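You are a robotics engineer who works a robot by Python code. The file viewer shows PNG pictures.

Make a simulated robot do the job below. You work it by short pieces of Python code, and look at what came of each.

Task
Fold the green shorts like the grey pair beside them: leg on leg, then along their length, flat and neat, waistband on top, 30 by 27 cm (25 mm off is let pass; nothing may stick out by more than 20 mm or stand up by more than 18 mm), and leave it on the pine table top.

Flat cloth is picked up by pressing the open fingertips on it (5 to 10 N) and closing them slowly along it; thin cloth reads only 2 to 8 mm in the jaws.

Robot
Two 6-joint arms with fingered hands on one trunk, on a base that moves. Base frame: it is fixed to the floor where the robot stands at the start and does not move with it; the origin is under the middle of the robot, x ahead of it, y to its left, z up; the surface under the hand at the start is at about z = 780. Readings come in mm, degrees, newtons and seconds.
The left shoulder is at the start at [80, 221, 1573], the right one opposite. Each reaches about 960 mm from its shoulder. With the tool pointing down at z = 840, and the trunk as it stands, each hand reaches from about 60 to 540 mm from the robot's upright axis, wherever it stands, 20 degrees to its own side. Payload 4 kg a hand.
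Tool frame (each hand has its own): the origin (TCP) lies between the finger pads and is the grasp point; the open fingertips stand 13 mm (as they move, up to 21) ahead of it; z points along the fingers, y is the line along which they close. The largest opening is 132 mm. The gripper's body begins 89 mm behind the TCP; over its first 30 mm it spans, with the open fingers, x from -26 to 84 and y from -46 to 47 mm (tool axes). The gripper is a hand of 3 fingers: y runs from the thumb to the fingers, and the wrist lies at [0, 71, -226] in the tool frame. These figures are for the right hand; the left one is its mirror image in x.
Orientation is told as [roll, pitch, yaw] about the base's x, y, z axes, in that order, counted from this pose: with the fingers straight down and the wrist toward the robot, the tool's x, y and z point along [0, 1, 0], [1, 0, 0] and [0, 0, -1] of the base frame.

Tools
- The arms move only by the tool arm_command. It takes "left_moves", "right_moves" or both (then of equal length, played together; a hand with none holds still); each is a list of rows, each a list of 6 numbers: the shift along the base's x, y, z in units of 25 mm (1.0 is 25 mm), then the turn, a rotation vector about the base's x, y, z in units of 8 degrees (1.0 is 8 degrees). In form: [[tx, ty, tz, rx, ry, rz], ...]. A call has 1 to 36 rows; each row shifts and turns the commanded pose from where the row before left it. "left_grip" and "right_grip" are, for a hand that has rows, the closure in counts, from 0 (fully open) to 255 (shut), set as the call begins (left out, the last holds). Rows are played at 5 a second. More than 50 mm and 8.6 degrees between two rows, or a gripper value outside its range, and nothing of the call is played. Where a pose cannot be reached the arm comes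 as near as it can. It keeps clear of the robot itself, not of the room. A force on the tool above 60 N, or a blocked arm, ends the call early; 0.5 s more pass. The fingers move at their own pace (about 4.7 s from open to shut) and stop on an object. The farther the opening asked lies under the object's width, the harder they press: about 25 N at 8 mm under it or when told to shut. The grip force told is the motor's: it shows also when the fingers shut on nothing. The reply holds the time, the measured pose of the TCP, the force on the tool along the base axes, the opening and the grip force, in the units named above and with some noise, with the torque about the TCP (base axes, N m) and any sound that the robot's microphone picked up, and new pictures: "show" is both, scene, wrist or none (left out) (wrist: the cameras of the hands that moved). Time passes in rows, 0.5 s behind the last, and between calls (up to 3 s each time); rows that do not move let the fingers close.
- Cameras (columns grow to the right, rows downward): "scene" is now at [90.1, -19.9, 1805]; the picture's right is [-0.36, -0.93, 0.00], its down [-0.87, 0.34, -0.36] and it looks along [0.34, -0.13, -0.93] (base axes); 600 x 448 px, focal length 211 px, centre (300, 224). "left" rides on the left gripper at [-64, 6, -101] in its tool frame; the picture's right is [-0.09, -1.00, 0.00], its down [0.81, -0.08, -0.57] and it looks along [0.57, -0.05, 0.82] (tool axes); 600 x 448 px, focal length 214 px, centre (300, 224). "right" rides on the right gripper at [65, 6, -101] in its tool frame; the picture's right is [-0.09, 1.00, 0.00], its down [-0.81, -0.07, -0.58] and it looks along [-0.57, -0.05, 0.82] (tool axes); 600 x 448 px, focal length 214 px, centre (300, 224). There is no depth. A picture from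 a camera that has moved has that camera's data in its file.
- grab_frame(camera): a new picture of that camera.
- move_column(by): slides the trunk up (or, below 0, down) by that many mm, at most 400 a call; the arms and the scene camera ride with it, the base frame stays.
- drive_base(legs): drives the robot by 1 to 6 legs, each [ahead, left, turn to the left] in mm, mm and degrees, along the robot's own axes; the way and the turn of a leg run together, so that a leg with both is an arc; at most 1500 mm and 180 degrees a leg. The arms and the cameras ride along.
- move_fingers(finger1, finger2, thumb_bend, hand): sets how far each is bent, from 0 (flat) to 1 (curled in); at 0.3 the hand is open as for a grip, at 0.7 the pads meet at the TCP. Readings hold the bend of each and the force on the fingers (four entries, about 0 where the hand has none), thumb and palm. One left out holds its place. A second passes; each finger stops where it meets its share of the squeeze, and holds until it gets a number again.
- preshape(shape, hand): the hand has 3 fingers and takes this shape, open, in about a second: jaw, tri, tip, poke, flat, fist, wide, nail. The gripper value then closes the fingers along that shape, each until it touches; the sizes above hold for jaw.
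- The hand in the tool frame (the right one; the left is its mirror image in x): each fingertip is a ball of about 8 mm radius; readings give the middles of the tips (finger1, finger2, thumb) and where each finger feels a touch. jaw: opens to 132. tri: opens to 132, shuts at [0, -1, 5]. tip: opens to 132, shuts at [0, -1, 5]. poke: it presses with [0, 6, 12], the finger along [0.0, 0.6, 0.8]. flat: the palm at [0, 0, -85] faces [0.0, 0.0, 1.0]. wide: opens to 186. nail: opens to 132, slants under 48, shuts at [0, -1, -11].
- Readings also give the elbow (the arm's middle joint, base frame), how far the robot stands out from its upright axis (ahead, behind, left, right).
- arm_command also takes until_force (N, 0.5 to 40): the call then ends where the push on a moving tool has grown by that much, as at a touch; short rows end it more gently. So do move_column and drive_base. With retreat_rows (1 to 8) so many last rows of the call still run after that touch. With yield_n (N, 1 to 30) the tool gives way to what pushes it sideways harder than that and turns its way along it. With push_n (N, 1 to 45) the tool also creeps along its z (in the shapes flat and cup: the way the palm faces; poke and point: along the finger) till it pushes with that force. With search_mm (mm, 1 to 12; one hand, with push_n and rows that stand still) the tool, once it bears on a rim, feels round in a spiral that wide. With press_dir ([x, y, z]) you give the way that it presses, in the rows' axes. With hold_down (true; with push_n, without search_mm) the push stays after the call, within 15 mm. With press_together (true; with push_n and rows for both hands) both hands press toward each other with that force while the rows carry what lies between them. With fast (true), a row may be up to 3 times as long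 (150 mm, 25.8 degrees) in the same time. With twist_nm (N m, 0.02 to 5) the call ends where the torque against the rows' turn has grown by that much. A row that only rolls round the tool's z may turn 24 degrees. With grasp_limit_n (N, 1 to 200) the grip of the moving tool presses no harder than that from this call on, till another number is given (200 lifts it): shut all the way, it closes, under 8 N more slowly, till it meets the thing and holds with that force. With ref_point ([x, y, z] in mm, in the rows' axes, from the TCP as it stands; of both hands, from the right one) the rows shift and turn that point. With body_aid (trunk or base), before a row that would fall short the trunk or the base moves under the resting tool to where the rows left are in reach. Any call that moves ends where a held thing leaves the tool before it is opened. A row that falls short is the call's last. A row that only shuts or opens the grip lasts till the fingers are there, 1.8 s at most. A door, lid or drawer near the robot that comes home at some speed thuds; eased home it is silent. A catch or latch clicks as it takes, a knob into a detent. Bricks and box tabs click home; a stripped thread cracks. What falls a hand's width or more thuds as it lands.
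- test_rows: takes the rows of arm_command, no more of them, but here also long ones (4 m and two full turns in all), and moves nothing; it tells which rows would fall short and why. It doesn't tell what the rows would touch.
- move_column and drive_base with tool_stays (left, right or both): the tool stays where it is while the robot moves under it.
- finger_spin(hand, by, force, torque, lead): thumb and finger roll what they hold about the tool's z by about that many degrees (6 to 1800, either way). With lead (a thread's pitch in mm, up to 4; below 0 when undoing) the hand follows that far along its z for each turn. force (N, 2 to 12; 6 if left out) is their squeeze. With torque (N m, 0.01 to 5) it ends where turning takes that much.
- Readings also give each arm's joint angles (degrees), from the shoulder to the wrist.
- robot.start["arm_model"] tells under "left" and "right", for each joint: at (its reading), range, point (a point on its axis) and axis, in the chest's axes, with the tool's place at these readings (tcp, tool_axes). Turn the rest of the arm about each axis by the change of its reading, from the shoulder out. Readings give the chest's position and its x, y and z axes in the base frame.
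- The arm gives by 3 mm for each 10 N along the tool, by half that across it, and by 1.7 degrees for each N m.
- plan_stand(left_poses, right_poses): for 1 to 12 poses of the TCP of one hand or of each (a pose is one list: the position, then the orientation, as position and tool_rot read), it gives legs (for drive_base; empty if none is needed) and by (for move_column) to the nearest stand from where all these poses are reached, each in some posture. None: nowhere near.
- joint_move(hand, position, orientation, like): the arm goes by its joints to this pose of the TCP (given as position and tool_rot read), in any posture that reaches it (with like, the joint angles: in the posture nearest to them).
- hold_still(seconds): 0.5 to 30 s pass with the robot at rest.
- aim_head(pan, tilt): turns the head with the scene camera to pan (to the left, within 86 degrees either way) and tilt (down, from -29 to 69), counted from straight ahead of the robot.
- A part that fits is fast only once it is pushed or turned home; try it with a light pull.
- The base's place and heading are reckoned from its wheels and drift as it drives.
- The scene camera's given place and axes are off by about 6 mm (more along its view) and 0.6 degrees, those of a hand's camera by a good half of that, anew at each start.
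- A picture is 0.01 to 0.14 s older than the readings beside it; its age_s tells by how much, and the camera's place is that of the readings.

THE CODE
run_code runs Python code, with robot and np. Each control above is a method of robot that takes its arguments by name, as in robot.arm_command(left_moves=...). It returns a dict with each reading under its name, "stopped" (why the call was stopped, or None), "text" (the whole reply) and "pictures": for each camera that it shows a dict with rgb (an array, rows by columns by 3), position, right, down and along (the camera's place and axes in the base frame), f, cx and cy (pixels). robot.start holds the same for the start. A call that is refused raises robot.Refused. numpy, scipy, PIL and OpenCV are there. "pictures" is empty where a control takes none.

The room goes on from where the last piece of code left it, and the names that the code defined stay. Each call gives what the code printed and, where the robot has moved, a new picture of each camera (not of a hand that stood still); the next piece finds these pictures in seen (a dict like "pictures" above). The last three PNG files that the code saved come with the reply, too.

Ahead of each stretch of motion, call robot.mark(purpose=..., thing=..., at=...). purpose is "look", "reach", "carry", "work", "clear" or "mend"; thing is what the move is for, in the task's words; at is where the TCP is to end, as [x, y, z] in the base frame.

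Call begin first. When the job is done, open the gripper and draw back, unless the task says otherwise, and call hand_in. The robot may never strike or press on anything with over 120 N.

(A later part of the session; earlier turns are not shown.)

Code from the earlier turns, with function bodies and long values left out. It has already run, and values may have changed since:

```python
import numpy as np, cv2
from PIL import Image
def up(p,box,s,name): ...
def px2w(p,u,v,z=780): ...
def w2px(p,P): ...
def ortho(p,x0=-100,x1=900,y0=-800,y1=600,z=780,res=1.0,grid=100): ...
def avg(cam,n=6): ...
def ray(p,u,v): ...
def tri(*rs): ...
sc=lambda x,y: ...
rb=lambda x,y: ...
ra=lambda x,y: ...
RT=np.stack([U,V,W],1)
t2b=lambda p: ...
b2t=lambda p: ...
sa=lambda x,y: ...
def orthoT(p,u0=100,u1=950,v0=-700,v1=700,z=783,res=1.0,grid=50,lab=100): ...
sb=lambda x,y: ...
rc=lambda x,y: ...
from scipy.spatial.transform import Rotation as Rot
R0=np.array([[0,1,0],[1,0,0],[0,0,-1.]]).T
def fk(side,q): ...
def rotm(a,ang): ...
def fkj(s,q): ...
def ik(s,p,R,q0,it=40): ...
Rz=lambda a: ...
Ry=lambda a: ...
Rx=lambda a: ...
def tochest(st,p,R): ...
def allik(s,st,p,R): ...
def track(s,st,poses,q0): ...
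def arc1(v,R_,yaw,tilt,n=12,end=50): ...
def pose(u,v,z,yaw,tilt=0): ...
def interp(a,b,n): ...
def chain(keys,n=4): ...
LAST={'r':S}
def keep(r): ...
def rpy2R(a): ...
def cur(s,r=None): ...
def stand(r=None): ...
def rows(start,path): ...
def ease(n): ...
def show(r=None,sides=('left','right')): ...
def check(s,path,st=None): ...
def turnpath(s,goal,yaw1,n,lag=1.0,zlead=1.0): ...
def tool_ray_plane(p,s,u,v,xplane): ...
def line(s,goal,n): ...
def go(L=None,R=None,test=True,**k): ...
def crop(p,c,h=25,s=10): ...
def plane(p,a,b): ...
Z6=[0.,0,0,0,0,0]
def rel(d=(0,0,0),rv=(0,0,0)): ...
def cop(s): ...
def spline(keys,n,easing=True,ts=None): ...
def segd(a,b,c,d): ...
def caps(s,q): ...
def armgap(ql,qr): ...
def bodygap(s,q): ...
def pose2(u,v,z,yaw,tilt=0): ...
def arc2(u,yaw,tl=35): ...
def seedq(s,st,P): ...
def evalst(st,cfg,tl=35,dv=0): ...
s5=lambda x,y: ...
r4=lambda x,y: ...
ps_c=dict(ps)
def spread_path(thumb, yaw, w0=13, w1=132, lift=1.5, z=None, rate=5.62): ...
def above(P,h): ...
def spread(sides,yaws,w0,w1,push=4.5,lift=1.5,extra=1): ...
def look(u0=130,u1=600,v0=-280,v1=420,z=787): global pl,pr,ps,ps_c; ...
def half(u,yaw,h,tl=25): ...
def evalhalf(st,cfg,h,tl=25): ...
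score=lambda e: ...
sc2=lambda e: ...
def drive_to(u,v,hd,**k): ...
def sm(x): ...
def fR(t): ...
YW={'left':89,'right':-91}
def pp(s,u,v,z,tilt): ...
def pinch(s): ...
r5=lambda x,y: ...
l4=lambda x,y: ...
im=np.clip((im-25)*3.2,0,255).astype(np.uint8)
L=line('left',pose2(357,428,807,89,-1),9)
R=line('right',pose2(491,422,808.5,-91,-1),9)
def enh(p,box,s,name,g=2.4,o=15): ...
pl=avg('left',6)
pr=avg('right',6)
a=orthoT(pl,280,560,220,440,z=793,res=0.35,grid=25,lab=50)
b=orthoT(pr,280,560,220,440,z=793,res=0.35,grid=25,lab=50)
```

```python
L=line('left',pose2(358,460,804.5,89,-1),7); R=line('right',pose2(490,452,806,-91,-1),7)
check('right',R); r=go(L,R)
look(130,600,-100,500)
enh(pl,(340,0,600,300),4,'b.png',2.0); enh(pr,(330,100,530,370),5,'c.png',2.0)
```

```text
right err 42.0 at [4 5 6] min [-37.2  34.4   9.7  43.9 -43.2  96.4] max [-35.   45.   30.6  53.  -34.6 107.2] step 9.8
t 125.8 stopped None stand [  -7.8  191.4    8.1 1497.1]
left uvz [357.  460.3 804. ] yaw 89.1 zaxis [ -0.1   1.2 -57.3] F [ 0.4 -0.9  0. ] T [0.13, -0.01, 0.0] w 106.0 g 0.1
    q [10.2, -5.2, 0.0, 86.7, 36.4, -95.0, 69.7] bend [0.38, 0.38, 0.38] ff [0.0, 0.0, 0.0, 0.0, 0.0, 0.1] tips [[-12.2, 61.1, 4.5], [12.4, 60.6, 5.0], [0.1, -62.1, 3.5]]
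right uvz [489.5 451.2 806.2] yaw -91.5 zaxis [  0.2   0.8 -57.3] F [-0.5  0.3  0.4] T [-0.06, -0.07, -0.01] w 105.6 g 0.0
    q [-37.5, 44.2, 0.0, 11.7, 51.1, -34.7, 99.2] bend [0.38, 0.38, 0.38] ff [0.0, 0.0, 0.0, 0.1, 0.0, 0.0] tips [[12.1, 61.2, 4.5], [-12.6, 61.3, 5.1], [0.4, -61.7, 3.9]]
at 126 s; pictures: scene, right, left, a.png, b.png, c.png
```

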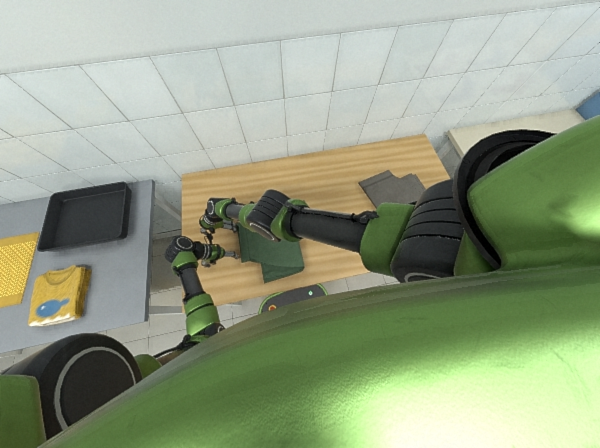

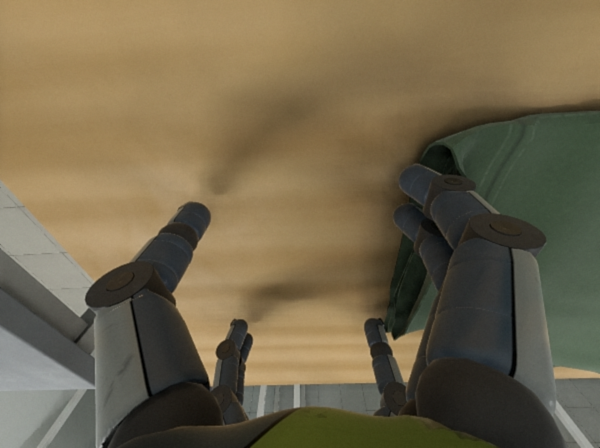

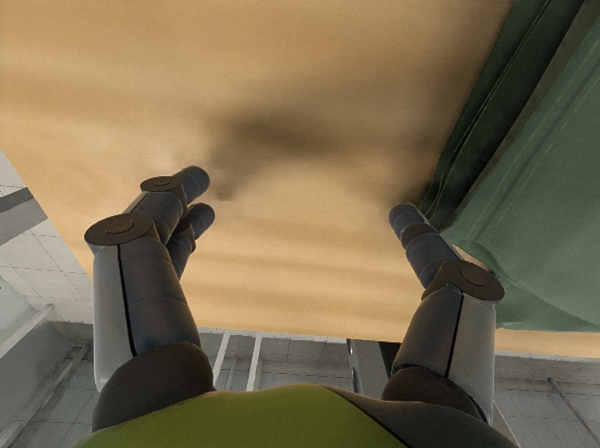

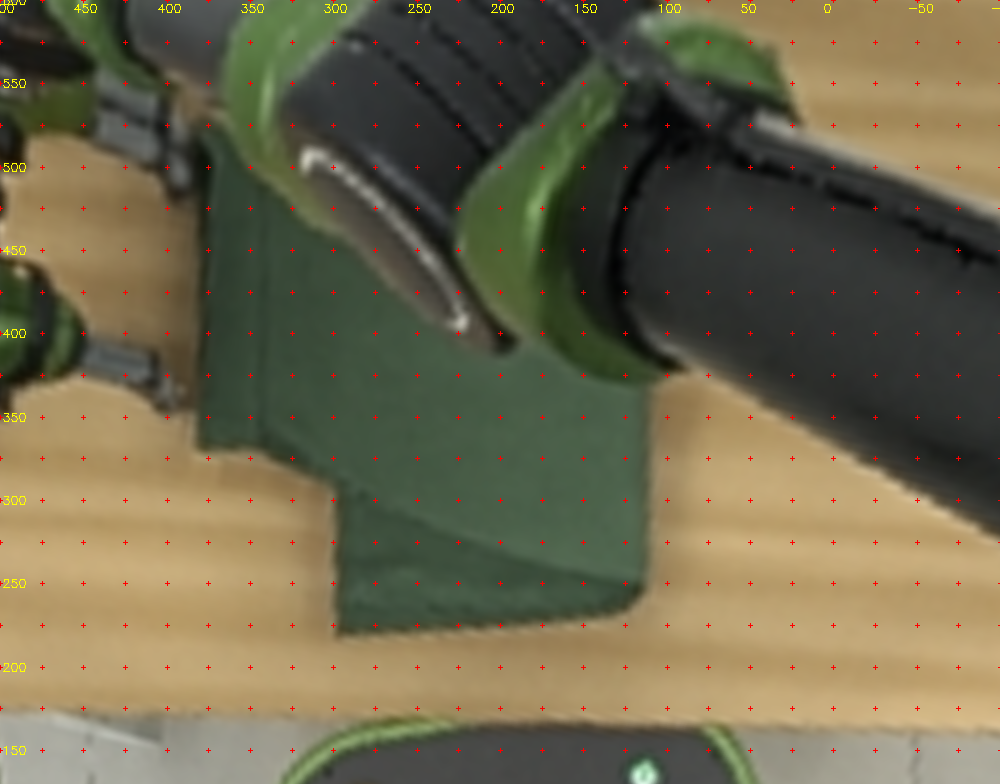

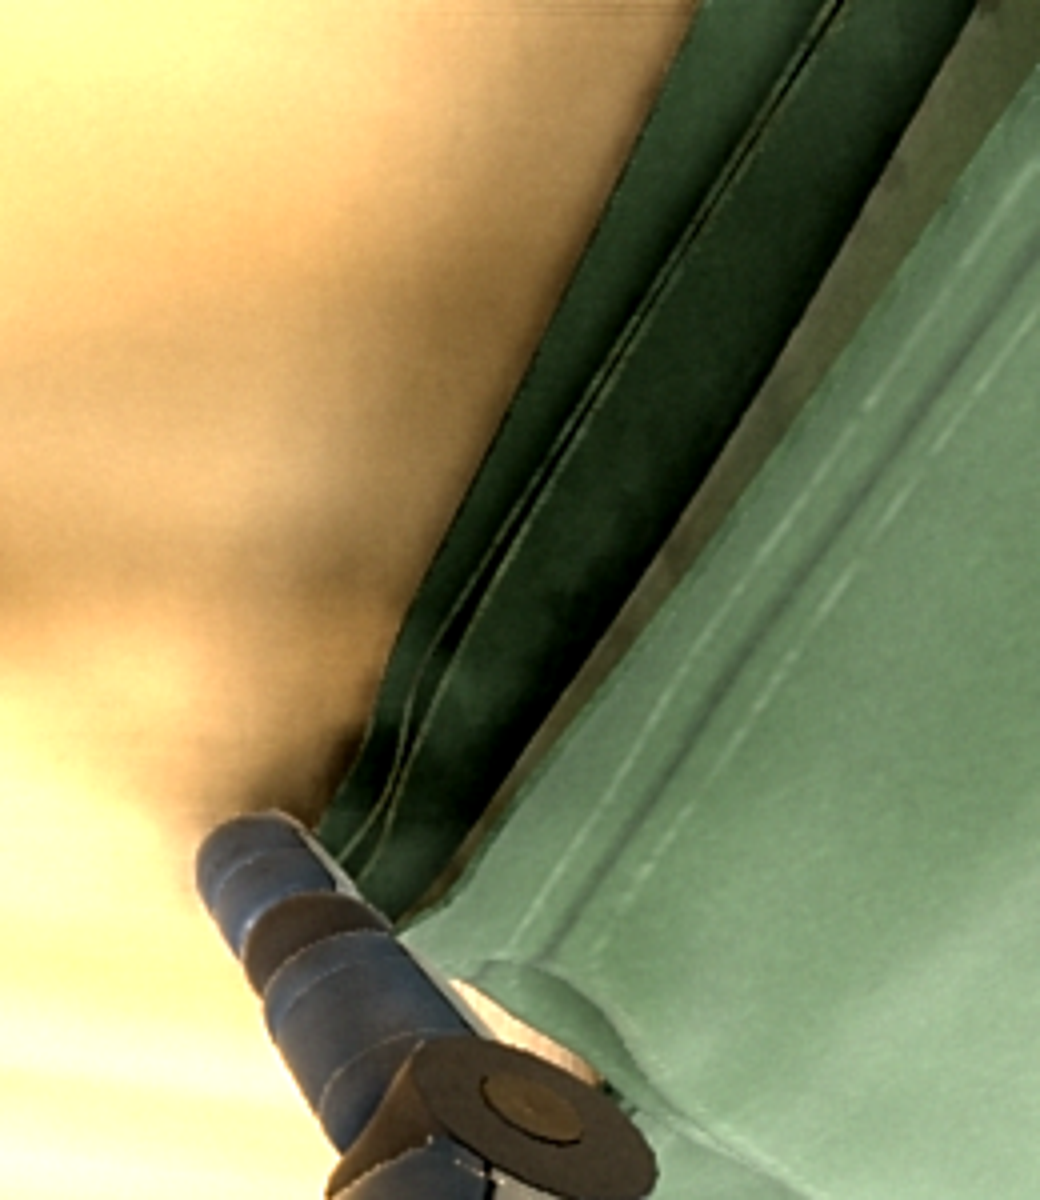

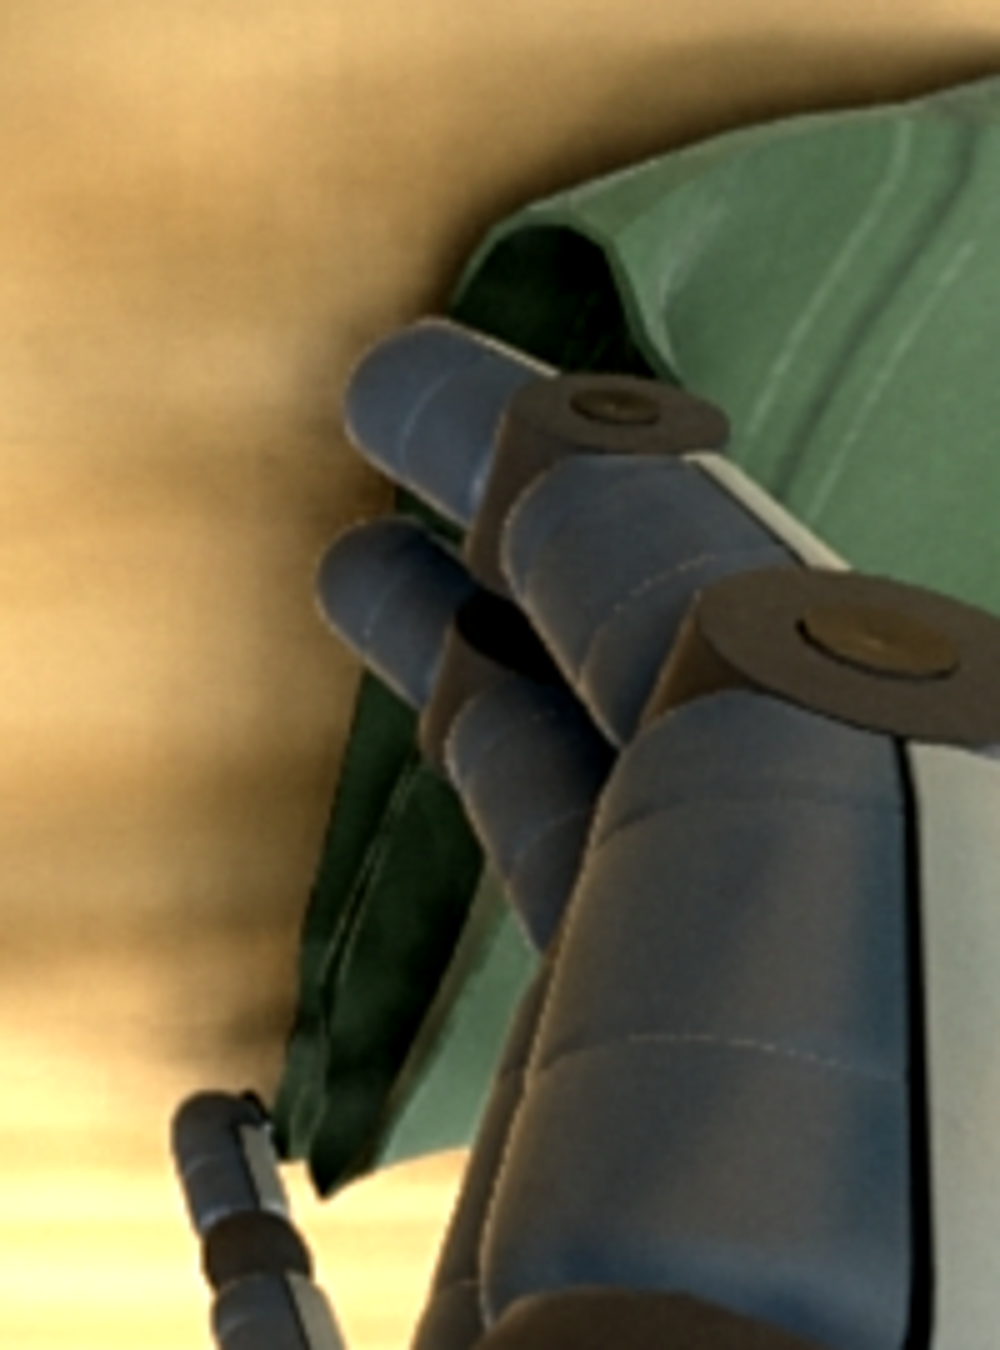

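```python
l4=lambda x,y:(340+x/4-.5,y/4-.5); r5=lambda x,y:(330+x/5-.5,100+y/5-.5)
print(b2t(pl['position']).round(),b2t(pr['position']).round(),b2t(ps_c['position']).round())
for nm,q in (('bottom edge',(620,170)),('mid edges',(740,170)),('top fold line',(880,170)),('top edge',(965,170)),('band seam',(1000,280)),('top edge near',(470,860))):
    print(nm,[b2t(px2w(pl,*l4(*q),z)).round().tolist() for z in (783,793,803,813)])
P,e=tri(ray(pr,*r5(322,1197)),ray(pl,*l4(398,935))); print('near corner top',b2t(P).round(),e)
Image.fromarray(np.clip(orthoT(ps_c,280,560,260,440,z=795,res=0.25,grid=10,lab=50)*1.8,0,255).astype(np.uint8)).save('a.png')
```

```text
[421. 464. 904.] [554. 442. 907.] [  90.  170. 1729.]
bottom edge [[439.0, 384.0, 783.0], [437.0, 391.0, 793.0], [436.0, 397.0, 803.0], [435.0, 404.0, 813.0]]
mid edges [[440.0, 371.0, 783.0], [438.0, 379.0, 793.0], [437.0, 387.0, 803.0], [435.0, 394.0, 813.0]]
top fold line [[441.0, 357.0, 783.0], [439.0, 366.0, 793.0], [438.0, 374.0, 803.0], [436.0, 383.0, 813.0]]
top edge [[442.0, 348.0, 783.0], [440.0, 357.0, 793.0], [438.0, 367.0, 803.0], [437.0, 376.0, 813.0]]
band seam [[433.0, 336.0, 783.0], [432.0, 347.0, 793.0], [431.0, 357.0, 803.0], [430.0, 368.0, 813.0]]
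top edge near [[353.0, 357.0, 783.0], [359.0, 366.0, 793.0], [365.0, 374.0, 803.0], [370.0, 383.0, 813.0]]
near corner top [356. 384. 810.] [0.2, 0.2]
at 126 s; pictures: a.png
```

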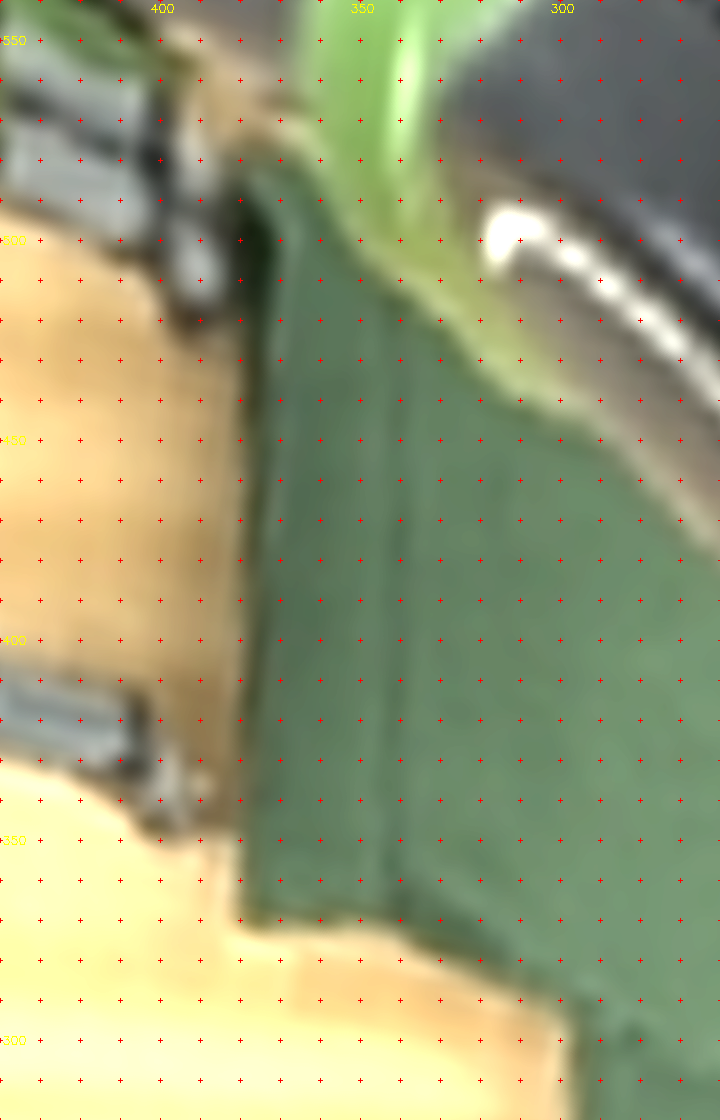

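```python
robot.mark(purpose='work',thing='green shorts: press the waistband flat',at=t2b([360,443,799]).tolist())
def tp(s,u,v,zb,tilt=-1.):
    # pose that puts the underside of the trailing tip(s) at u,v,zb
    R=pose2(0,0,0,YW[s],tilt)[1]; t=np.array([0,-61.8,3.6]) if s=='left' else np.array([0,61.2,4.9])
    return (np.array([u,v,zb+8.])-R@t,R)
ts=[0,.25,.5,.7,.88,1]
L=spline([cur('left'),tp('left',357,394,817),tp('left',357,362,818),tp('left',357,364,803),tp('left',357,378,794),tp('left',357,382,789)],13,ts=ts,easing=False)
R=spline([cur('right'),tp('right',490,386,818),tp('right',493,356,819),tp('right',494,358,804),tp('right',494,374,795),tp('right',494,379,790)],13,ts=ts,easing=False)
r=go(L,R)
r=keep(robot.arm_command(left_moves=[Z6]*6,right_moves=[Z6]*6,push_n=6)); show()
```

```text
t 129.2 stopped None stand [  -7.9  191.2    8.1 1496.8]
left uvz [358.1 444.1 801.8] yaw 88.6 zaxis [  0.4   1.  -57.3] F [-0.3 -1.   0.8] T [0.1, -0.08, 0.03] w 106.0 g 0.1
    q [7.7, -5.8, 0.0, 87.0, 37.1, -93.3, 70.8] bend [0.38, 0.38, 0.38] ff [0.0, 0.1, 0.0, 0.1, 0.1, 0.1] tips [[-12.2, 61.1, 4.5], [12.4, 60.6, 5.0], [0.1, -62.1, 3.5]]
right uvz [496.1 441.3 803.8] yaw -90.9 zaxis [  0.1   1.  -57.3] F [-0.3  0.1  0.4] T [-0.06, -0.06, 0.01] w 105.6 g 0.0
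    q [-36.1, 45.0, 0.0, 9.6, 53.3, -35.1, 95.3] bend [0.38, 0.38, 0.38] ff [0.0, 0.0, 0.0, 0.1, 0.0, 0.0] tips [[12.1, 61.2, 4.5], [-12.6, 61.3, 5.1], [0.4, -61.7, 3.9]]
t 130.0 stopped None stand [  -7.8  191.5    8.2 1496.8]
left uvz [358.7 444.2 800.1] yaw 88.6 zaxis [  0.4   0.9 -57.3] F [-0.5 -1.2  1.4] T [0.1, -0.07, 0.03] w 106.3 g 0.0
    q [7.7, -5.7, 0.0, 86.5, 37.2, -93.1, 70.6] bend [0.38, 0.38, 0.38] ff [0.1, 0.0, 0.0, 0.0, 0.0, 0.0] tips [[-12.2, 61.1, 4.5], [12.4, 60.6, 5.0], [0.1, -62.1, 3.5]]
right uvz [494.6 439.5 802. ] yaw -90.9 zaxis [  0.1   1.  -57.3] F [-0.3  0.3  0.4] T [-0.06, -0.04, -0.01] w 105.8 g 0.0
    q [-36.1, 46.0, 0.0, 7.0, 55.1, -34.3, 93.1] bend [0.38, 0.38, 0.38] ff [0.0, 0.0, 0.0, 0.0, 0.0, 0.0] tips [[12.1, 61.2, 4.5], [-12.6, 61.3, 5.1], [0.4, -61.7, 3.9]]
at 130 s; pictures: scene, right, left
```

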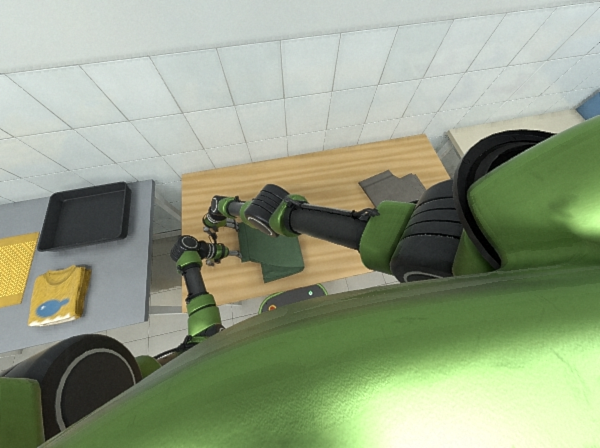

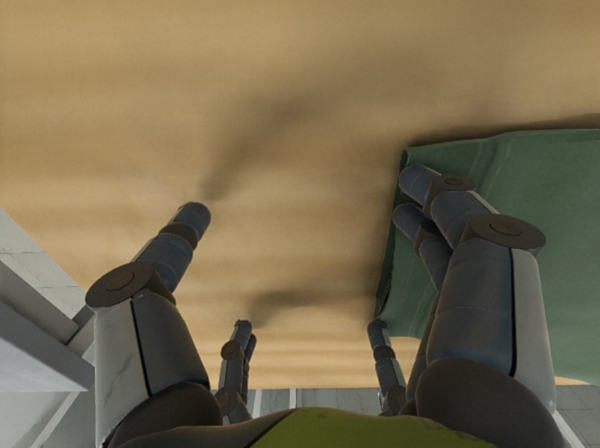

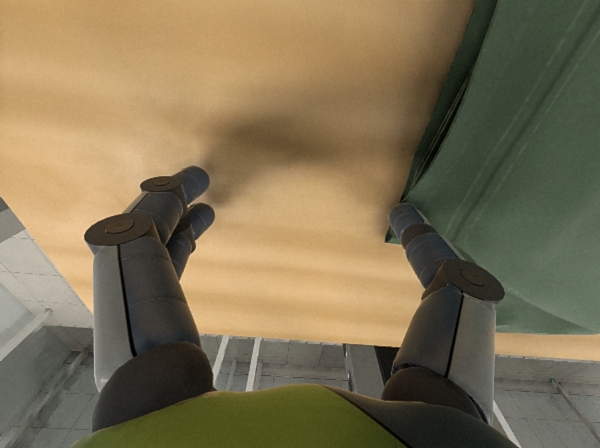

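```python
r=keep(robot.move_column(by=-4.5,until_force=8)); show()
pl=avg('left',3); pr=avg('right',3)
enh(pl,(340,0,600,300),4,'b.png',2.0); enh(pr,(330,100,530,370),5,'c.png',2.0)
```

```text
t 130.9 stopped None stand [  -8.4  191.2    8.1 1492. ]
left uvz [358.3 444.3 797.6] yaw 88.6 zaxis [  0.4   0.6 -57.3] F [0.2 0.1 4.6] T [-0.23, 0.04, 0.06] w 106.0 g 0.0
    q [7.9, -5.7, 0.0, 86.9, 37.5, -93.6, 70.5] bend [0.38, 0.38, 0.38] ff [0.0, 0.1, 0.1, 0.1, 0.1, 0.0] tips [[-12.2, 61.1, 4.5], [12.4, 60.6, 5.0], [-0.1, -63.2, 3.8]]
right uvz [495.3 439.9 798.8] yaw -90.9 zaxis [  0.1   0.9 -57.3] F [-0.6 -0.3  2.1] T [-0.15, -0.01, -0.02] w 106.0 g 0.0
    q [-36.1, 46.4, 0.0, 6.6, 55.1, -34.1, 93.1] bend [0.38, 0.38, 0.38] ff [0.0, 0.0, 0.0, 0.0, 0.0, 0.0] tips [[12.3, 61.9, 5.1], [-12.6, 61.3, 5.1], [0.4, -61.7, 3.9]]
at 131 s; pictures: scene, right, b.png, c.png
```

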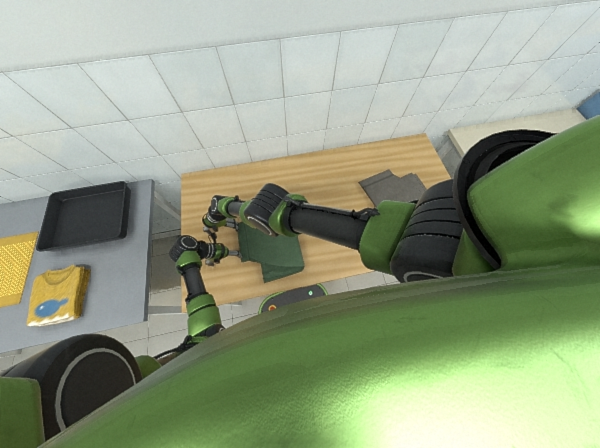

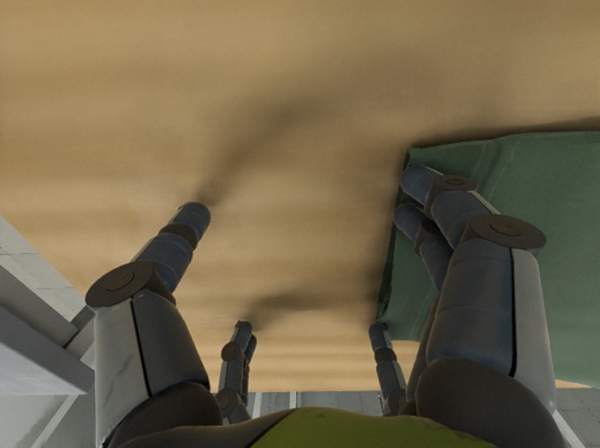

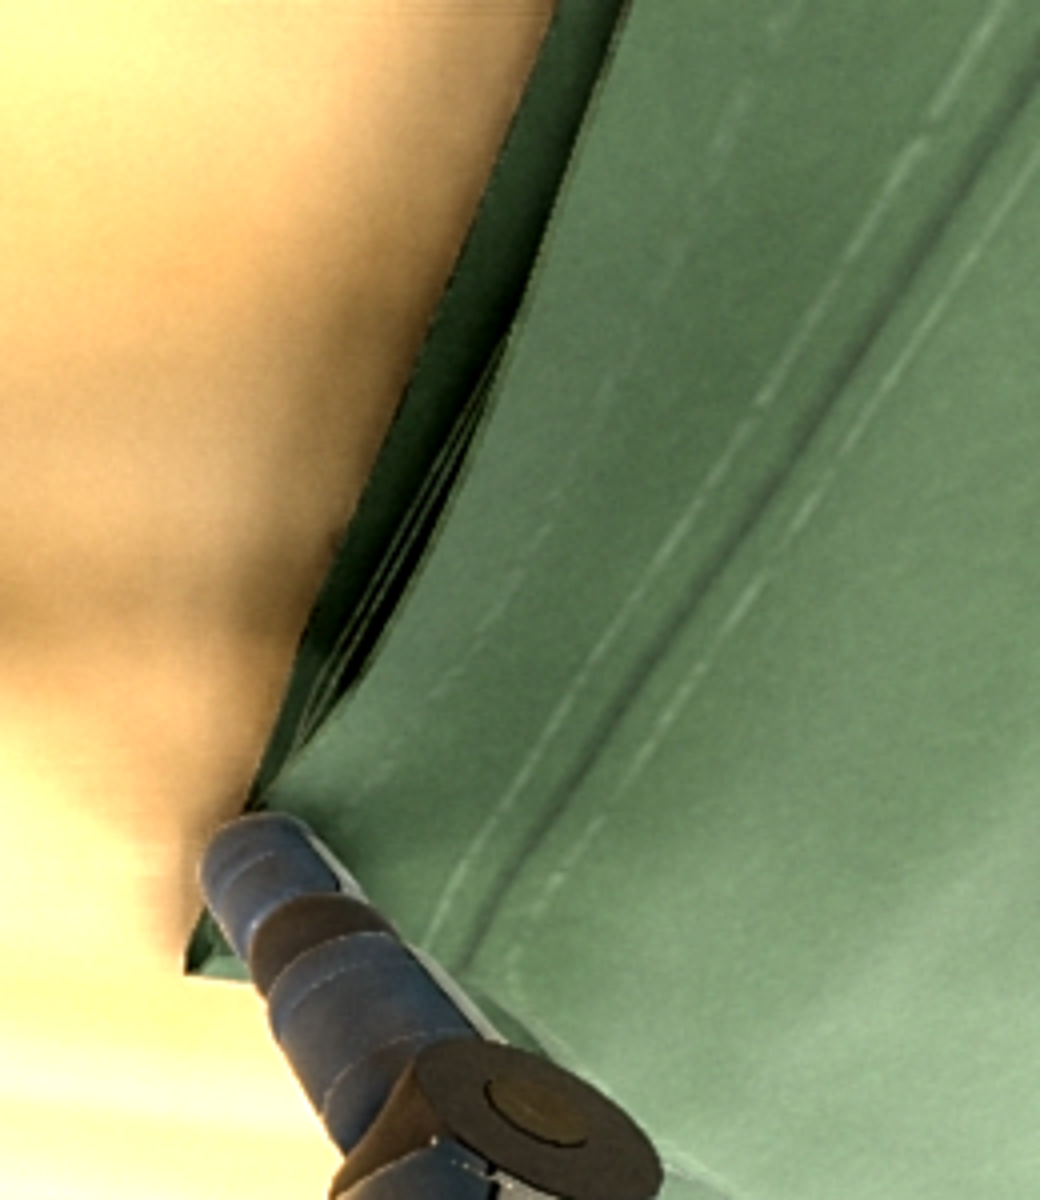

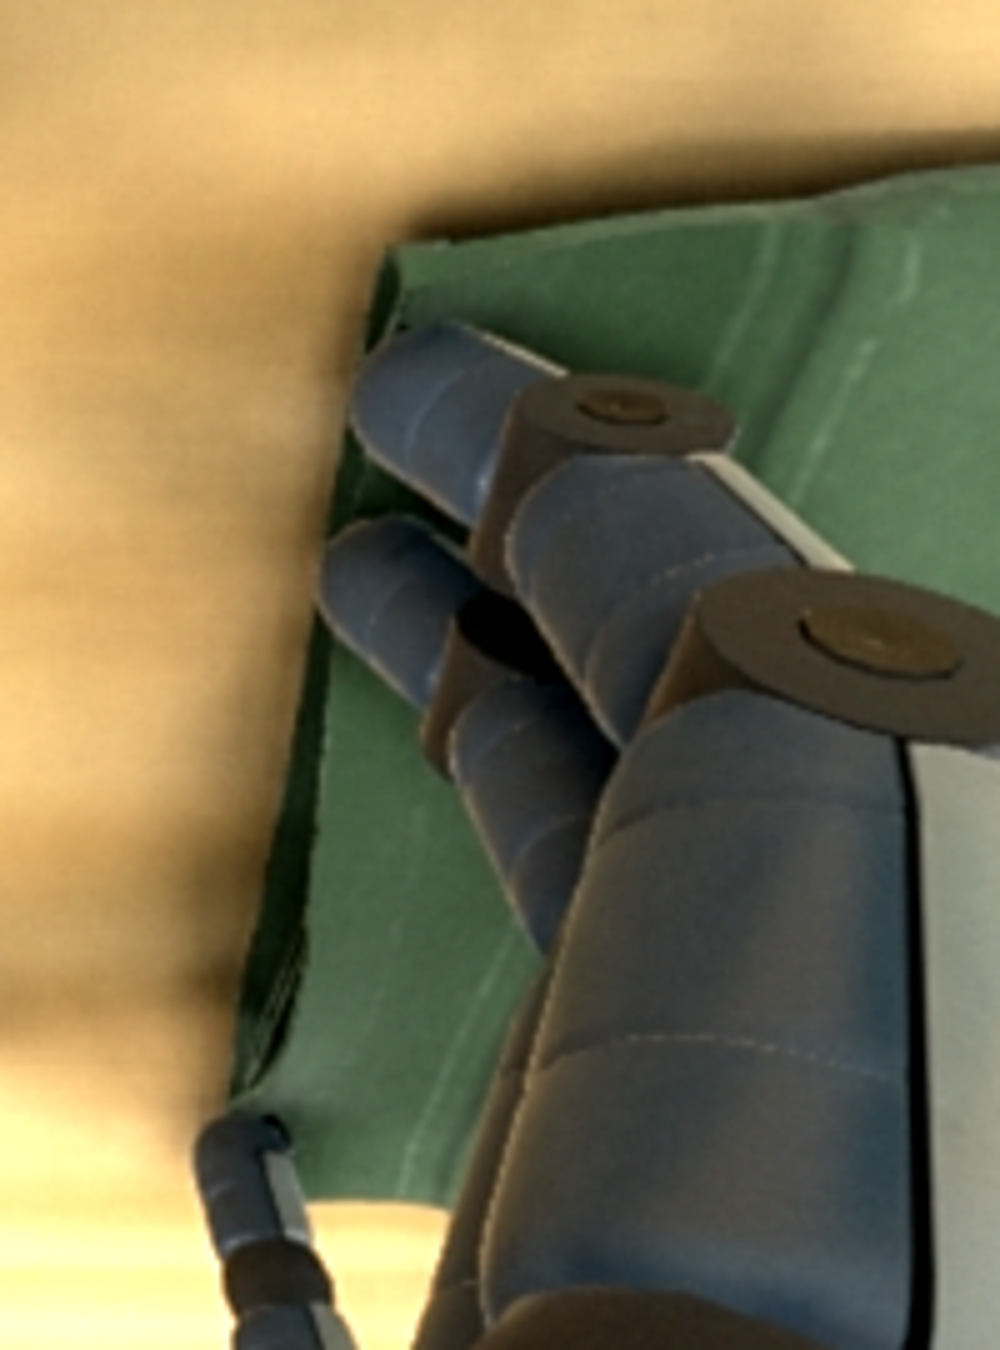

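```python
def hop(s,u,v,zb,top=822,n=10,tilt=-1.):
    a=cur(s); g=tp(s,u,v,zb,tilt); dz=top-zb; m=lambda f,z:(np.array([*(a[0][:2]+(g[0][:2]-a[0][:2])*f),z]),g[1])
    zt=g[0][2]+dz
    return spline([a,m(.04,zt-10),m(.5,zt),m(.96,zt-10),g],n,ts=[0,.24,.5,.74,1])
def press(sides=('left','right'),n=6,f=6):
    r=keep(robot.arm_command(**{s+'_moves':[Z6]*n for s in sides},push_n=f)); show(r,sides); return r
robot.mark(purpose='work',thing='green shorts: press waistband and hem corner flat',at=t2b([243,351,799]).tolist())
L=hop('left',243,288,788); R=hop('right',417,380,787.5)
qa=check('left',L); qb=check('right',R); print(min(armgap(x,y) for x,y in zip(qa,qb)),min(bodygap('left',q) for q in qa))
r=go(L,R); r=press()
pl=avg('left',3); pr=avg('right',3)
enh(pl,(340,100,600,300),4,'b.png',1.6); enh(pr,(330,20,600,400),3,'c.png',2.0)
```

```text
left err 0.0 at [] min [ -9.1 -24.5  87.9  37.5 -96.8  71.7] max [  7.8  -5.6 106.5  39.7 -81.   84.3] step 5.3
right err 708.0 at [0 1 2 3 4 5 6 7 8 9] min [ -40.9   30.4    2.    34.  -115.  -172. ] max [-25.7  67.   46.8  91.8 -33.3  90.3] step 257.3
16.8671203935979 178.72036970309534
right hand would fall short: row 1, 2, 3, 4, 5, 6, 9, 10 (row 1: joint 3 at its end (1 is at the shoulder); short by 5.0 mm and 0.0 degrees; another posture of the arm reaches the last pose; with body_aid the robot looks for a place from which the rows are in reach)
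left fingertips at the last pose, as now bent (base frame): [[368.0, 315.0, 795.0], [345.0, 322.0, 795.0], [318.0, 201.0, 793.0]]
right fingertips at the last pose, as now bent (base frame): [[521.0, 233.0, 795.0], [499.0, 241.0, 795.0], [549.0, 354.0, 799.0]]
Traceback (most recent call last):
  File "code72", line 11, in <module>
    r=go(L,R); r=press()
  File "code12", line 12, in go
    if 'every row is in reach' not in t: print(t); raise RuntimeError('short')
                                                   ^^^^^^^^^^^^^^^^^^^^^^^^^^^
RuntimeError: short
at 131 s; pictures: scene
```

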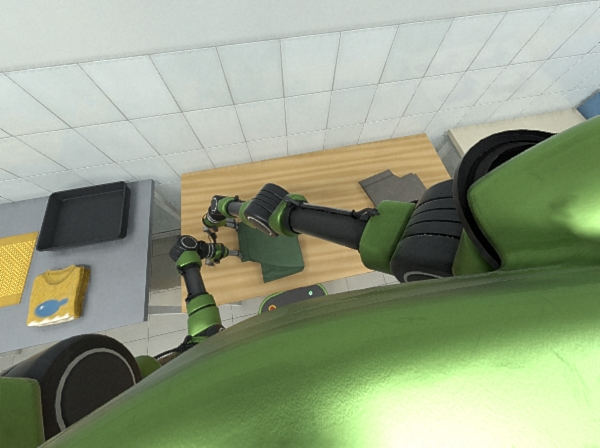

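```python
q=np.array(LAST['r']['right_joint angles'])
for a in (2,4,6.6,8,10,12,15,20,30):
    qq=q.copy(); qq[3]=a; p=fkj('right',qq)[2]; print(a,np.linalg.norm(p[5]-p[1]).round(1),end=' | ')
print()
for nm,rs in (('up 20',[rel((0,0,20))]),('up 3x8',[rel((0,0,8))]*3),('up & in',[rel((-15,-15,20))]*2),('up 45',[rel((0,0,45))])):
    print(nm,robot.test_rows(right_moves=rs)['text'][:260])
```

```text
2 718.2 | 4 719.2 | 6.6 720.2 | 8 720.6 | 10 720.9 | 12 721.0 | 15 720.8 | 20 719.3 | 30 712.3 | 
up 20 right hand would fall short: row 1 (row 1: joint 3 at its end (1 is at the shoulder); short by 16.0 mm and 0.0 degrees; another posture of the arm reaches the last pose; with body_aid the robot looks for a place from which the rows are in reach)
right fingerti
up 3x8 right hand would fall short: row 1, 2, 3 (row 1: joint 3 at its end (1 is at the shoulder); short by 4.0 mm and 0.0 degrees; another posture of the arm reaches the last pose; with body_aid the robot looks for a place from which the rows are in reach)
right fin
up & in right hand would fall short: row 1, 2 (row 1: joint 3 at its end (1 is at the shoulder); short by 27.0 mm and 0.0 degrees; another posture of the arm reaches the last pose; with body_aid the robot looks for a place from which the rows are in reach)
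right finge
up 45 right hand would fall short: row 1 (row 1: joint 3 at its end (1 is at the shoulder); short by 40.0 mm and 0.0 degrees; another posture of the arm reaches the last pose; with body_aid the robot looks for a place from which the rows are in reach)
right fingerti
at 131 s; pictures: scene
```

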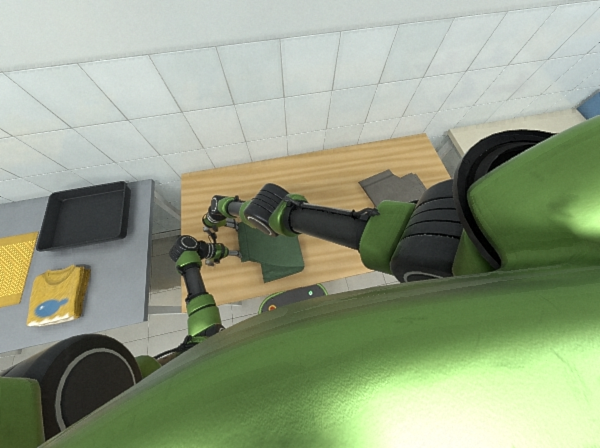

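```python
r=keep(robot.move_column(by=65)); show()
H=92
gl=tp('left',243,288,788+H); gr=tp('right',417,380,787.5+H)
r=go(line('left',gl,7))
qg,e=ik('right',*tochest(stand(),*gr),[-40,25,0,55,40,-55,118]); print(qg,e)
q0=np.array(r['right_joint angles']); st=stand()
for t in np.linspace(0,1,6):
    q=q0+(qg-q0)*t; p=Rz(st[2])@fkj('right',q)[0]+[st[0],st[1],st[3]]; print(p.round(),round(armgap(np.array(r['left_joint angles']),q)))
def rpy_of(Rt): return Rot.from_matrix(RT@Rt@R0.T).as_euler('xyz',degrees=True).tolist()
print(rpy_of(gr[1]),rpy_of(cur('right')[1]),r['right_tool_rot'])
```

```text
t 132.3 stopped None stand [  -7.6  191.3    8.1 1556.8]
left uvz [358.8 444.7 860.2] yaw 88.6 zaxis [  0.4   1.  -57.3] F [-0.4 -0.7 -0.2] T [0.07, -0.09, 0.0] w 106.0 g 0.1
    q [7.7, -5.7, 0.0, 86.5, 37.1, -93.1, 70.6] bend [0.38, 0.38, 0.38] ff [0.0, 0.0, 0.1, 0.0, 0.1, 0.1] tips [[-12.2, 61.1, 4.5], [12.4, 60.6, 5.0], [-0.4, -62.0, 3.9]]
right uvz [495.1 439.5 862.5] yaw -90.9 zaxis [  0.1   1.  -57.3] F [-0.6  0.  -0.4] T [-0.02, -0.09, -0.01] w 105.6 g 0.0
    q [-36.1, 46.1, 0.0, 6.8, 55.3, -34.2, 93.0] bend [0.38, 0.38, 0.38] ff [0.0, 0.0, 0.1, 0.0, 0.0, 0.0] tips [[12.3, 61.4, 4.1], [-12.6, 61.3, 5.1], [0.4, -61.7, 3.9]]
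t 134.2 stopped None stand [  -8.6  191.3    8.1 1556.9]
left uvz [243.5 349.6 892.9] yaw 89.0 zaxis [  0.    1.  -57.3] F [-0.3 -0.4  0.1] T [0.06, -0.05, 0.02] w 106.0 g 0.1
    q [-9.3, -25.6, 0.0, 108.2, 39.2, -84.0, 85.4] bend [0.38, 0.38, 0.38] ff [0.0, 0.0, 0.0, 0.0, 0.0, 0.1] tips [[-12.2, 61.1, 4.5], [12.4, 60.6, 5.0], [-0.4, -62.0, 3.9]]
[-42.2  21.2   0.   57.4  32.7 -49.5 126.3] 0.042907706867439166
[493. 439. 866.] 129
[482. 449. 865.] 117
[468. 455. 867.] 106
[452. 455. 873.] 96
[436. 450. 881.] 87
[418. 441. 894.] 72
[-0.017454178215672106, 0.9998476796931428, -108.348150152019] [0.09999999999999377, 1.0000000000000142, -108.19999999999999] [0.1, 1.0, -108.2]
at 134 s; pictures: scene, right, left
```

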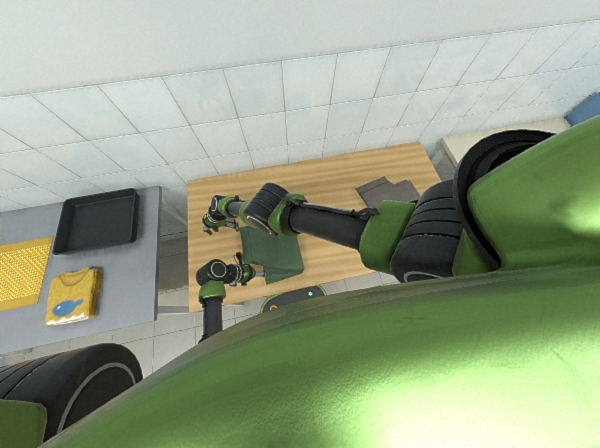

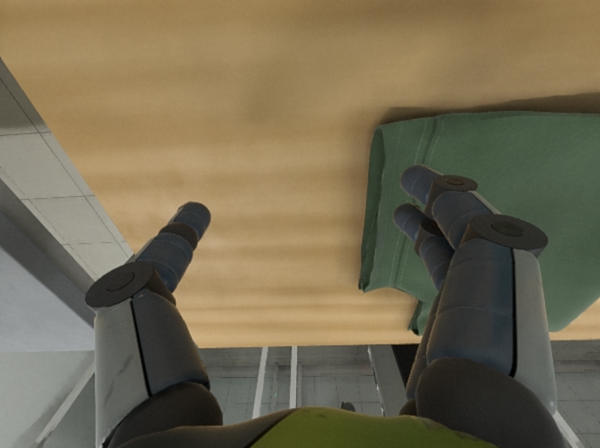

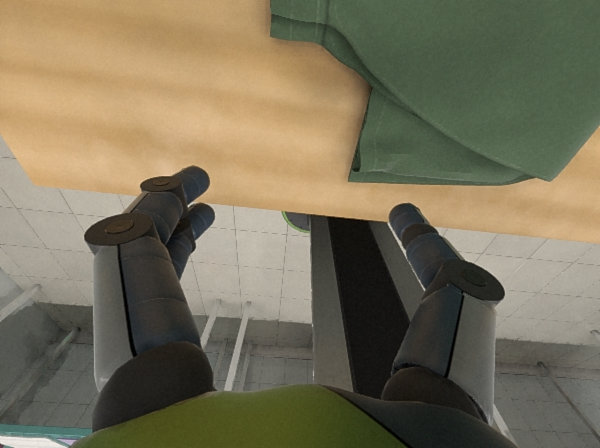

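```python
prB=avg('right',4)
r=keep(robot.joint_move(hand='right',position=t2b(gr[0]).tolist(),orientation=rpy_of(gr[1]),like=[float(x) for x in qg])); show()
look(130,600,-100,500,793)
enh(pl,(255,0,455,200),6,'b.png',1.6); enh(pr,(330,0,600,330),4,'c.png',2.0)
```

```text
t 136.3 stopped None stand [  -9.   190.9    8.1 1557.4]
left uvz [243.6 349.5 893.1] yaw 89.0 zaxis [ -0.1   0.9 -57.3] F [-0.3 -0.3  0.1] T [0.04, -0.04, 0.02] w 106.0 g 0.2
    q [-9.2, -25.5, 0.0, 108.0, 39.3, -84.1, 85.3] bend [0.38, 0.38, 0.38] ff [0.1, 0.0, 0.0, 0.0, 0.0, 0.1] tips [[-12.2, 61.1, 4.5], [12.4, 60.6, 5.0], [-0.4, -62.0, 3.9]]
right uvz [418.5 441.2 893. ] yaw -90.8 zaxis [ -0.2   1.1 -57.3] F [0.  0.3 0.1] T [-0.05, 0.02, -0.01] w 105.6 g 0.0
    q [-42.2, 20.8, 0.0, 58.1, 32.9, -49.8, 126.2] bend [0.38, 0.38, 0.38] ff [0.1, 0.0, 0.0, 0.1, 0.0, 0.0] tips [[12.3, 61.4, 4.1], [-12.6, 61.3, 5.1], [0.4, -61.7, 3.9]]
at 136 s; pictures: scene, right, a.png, b.png, c.png
```

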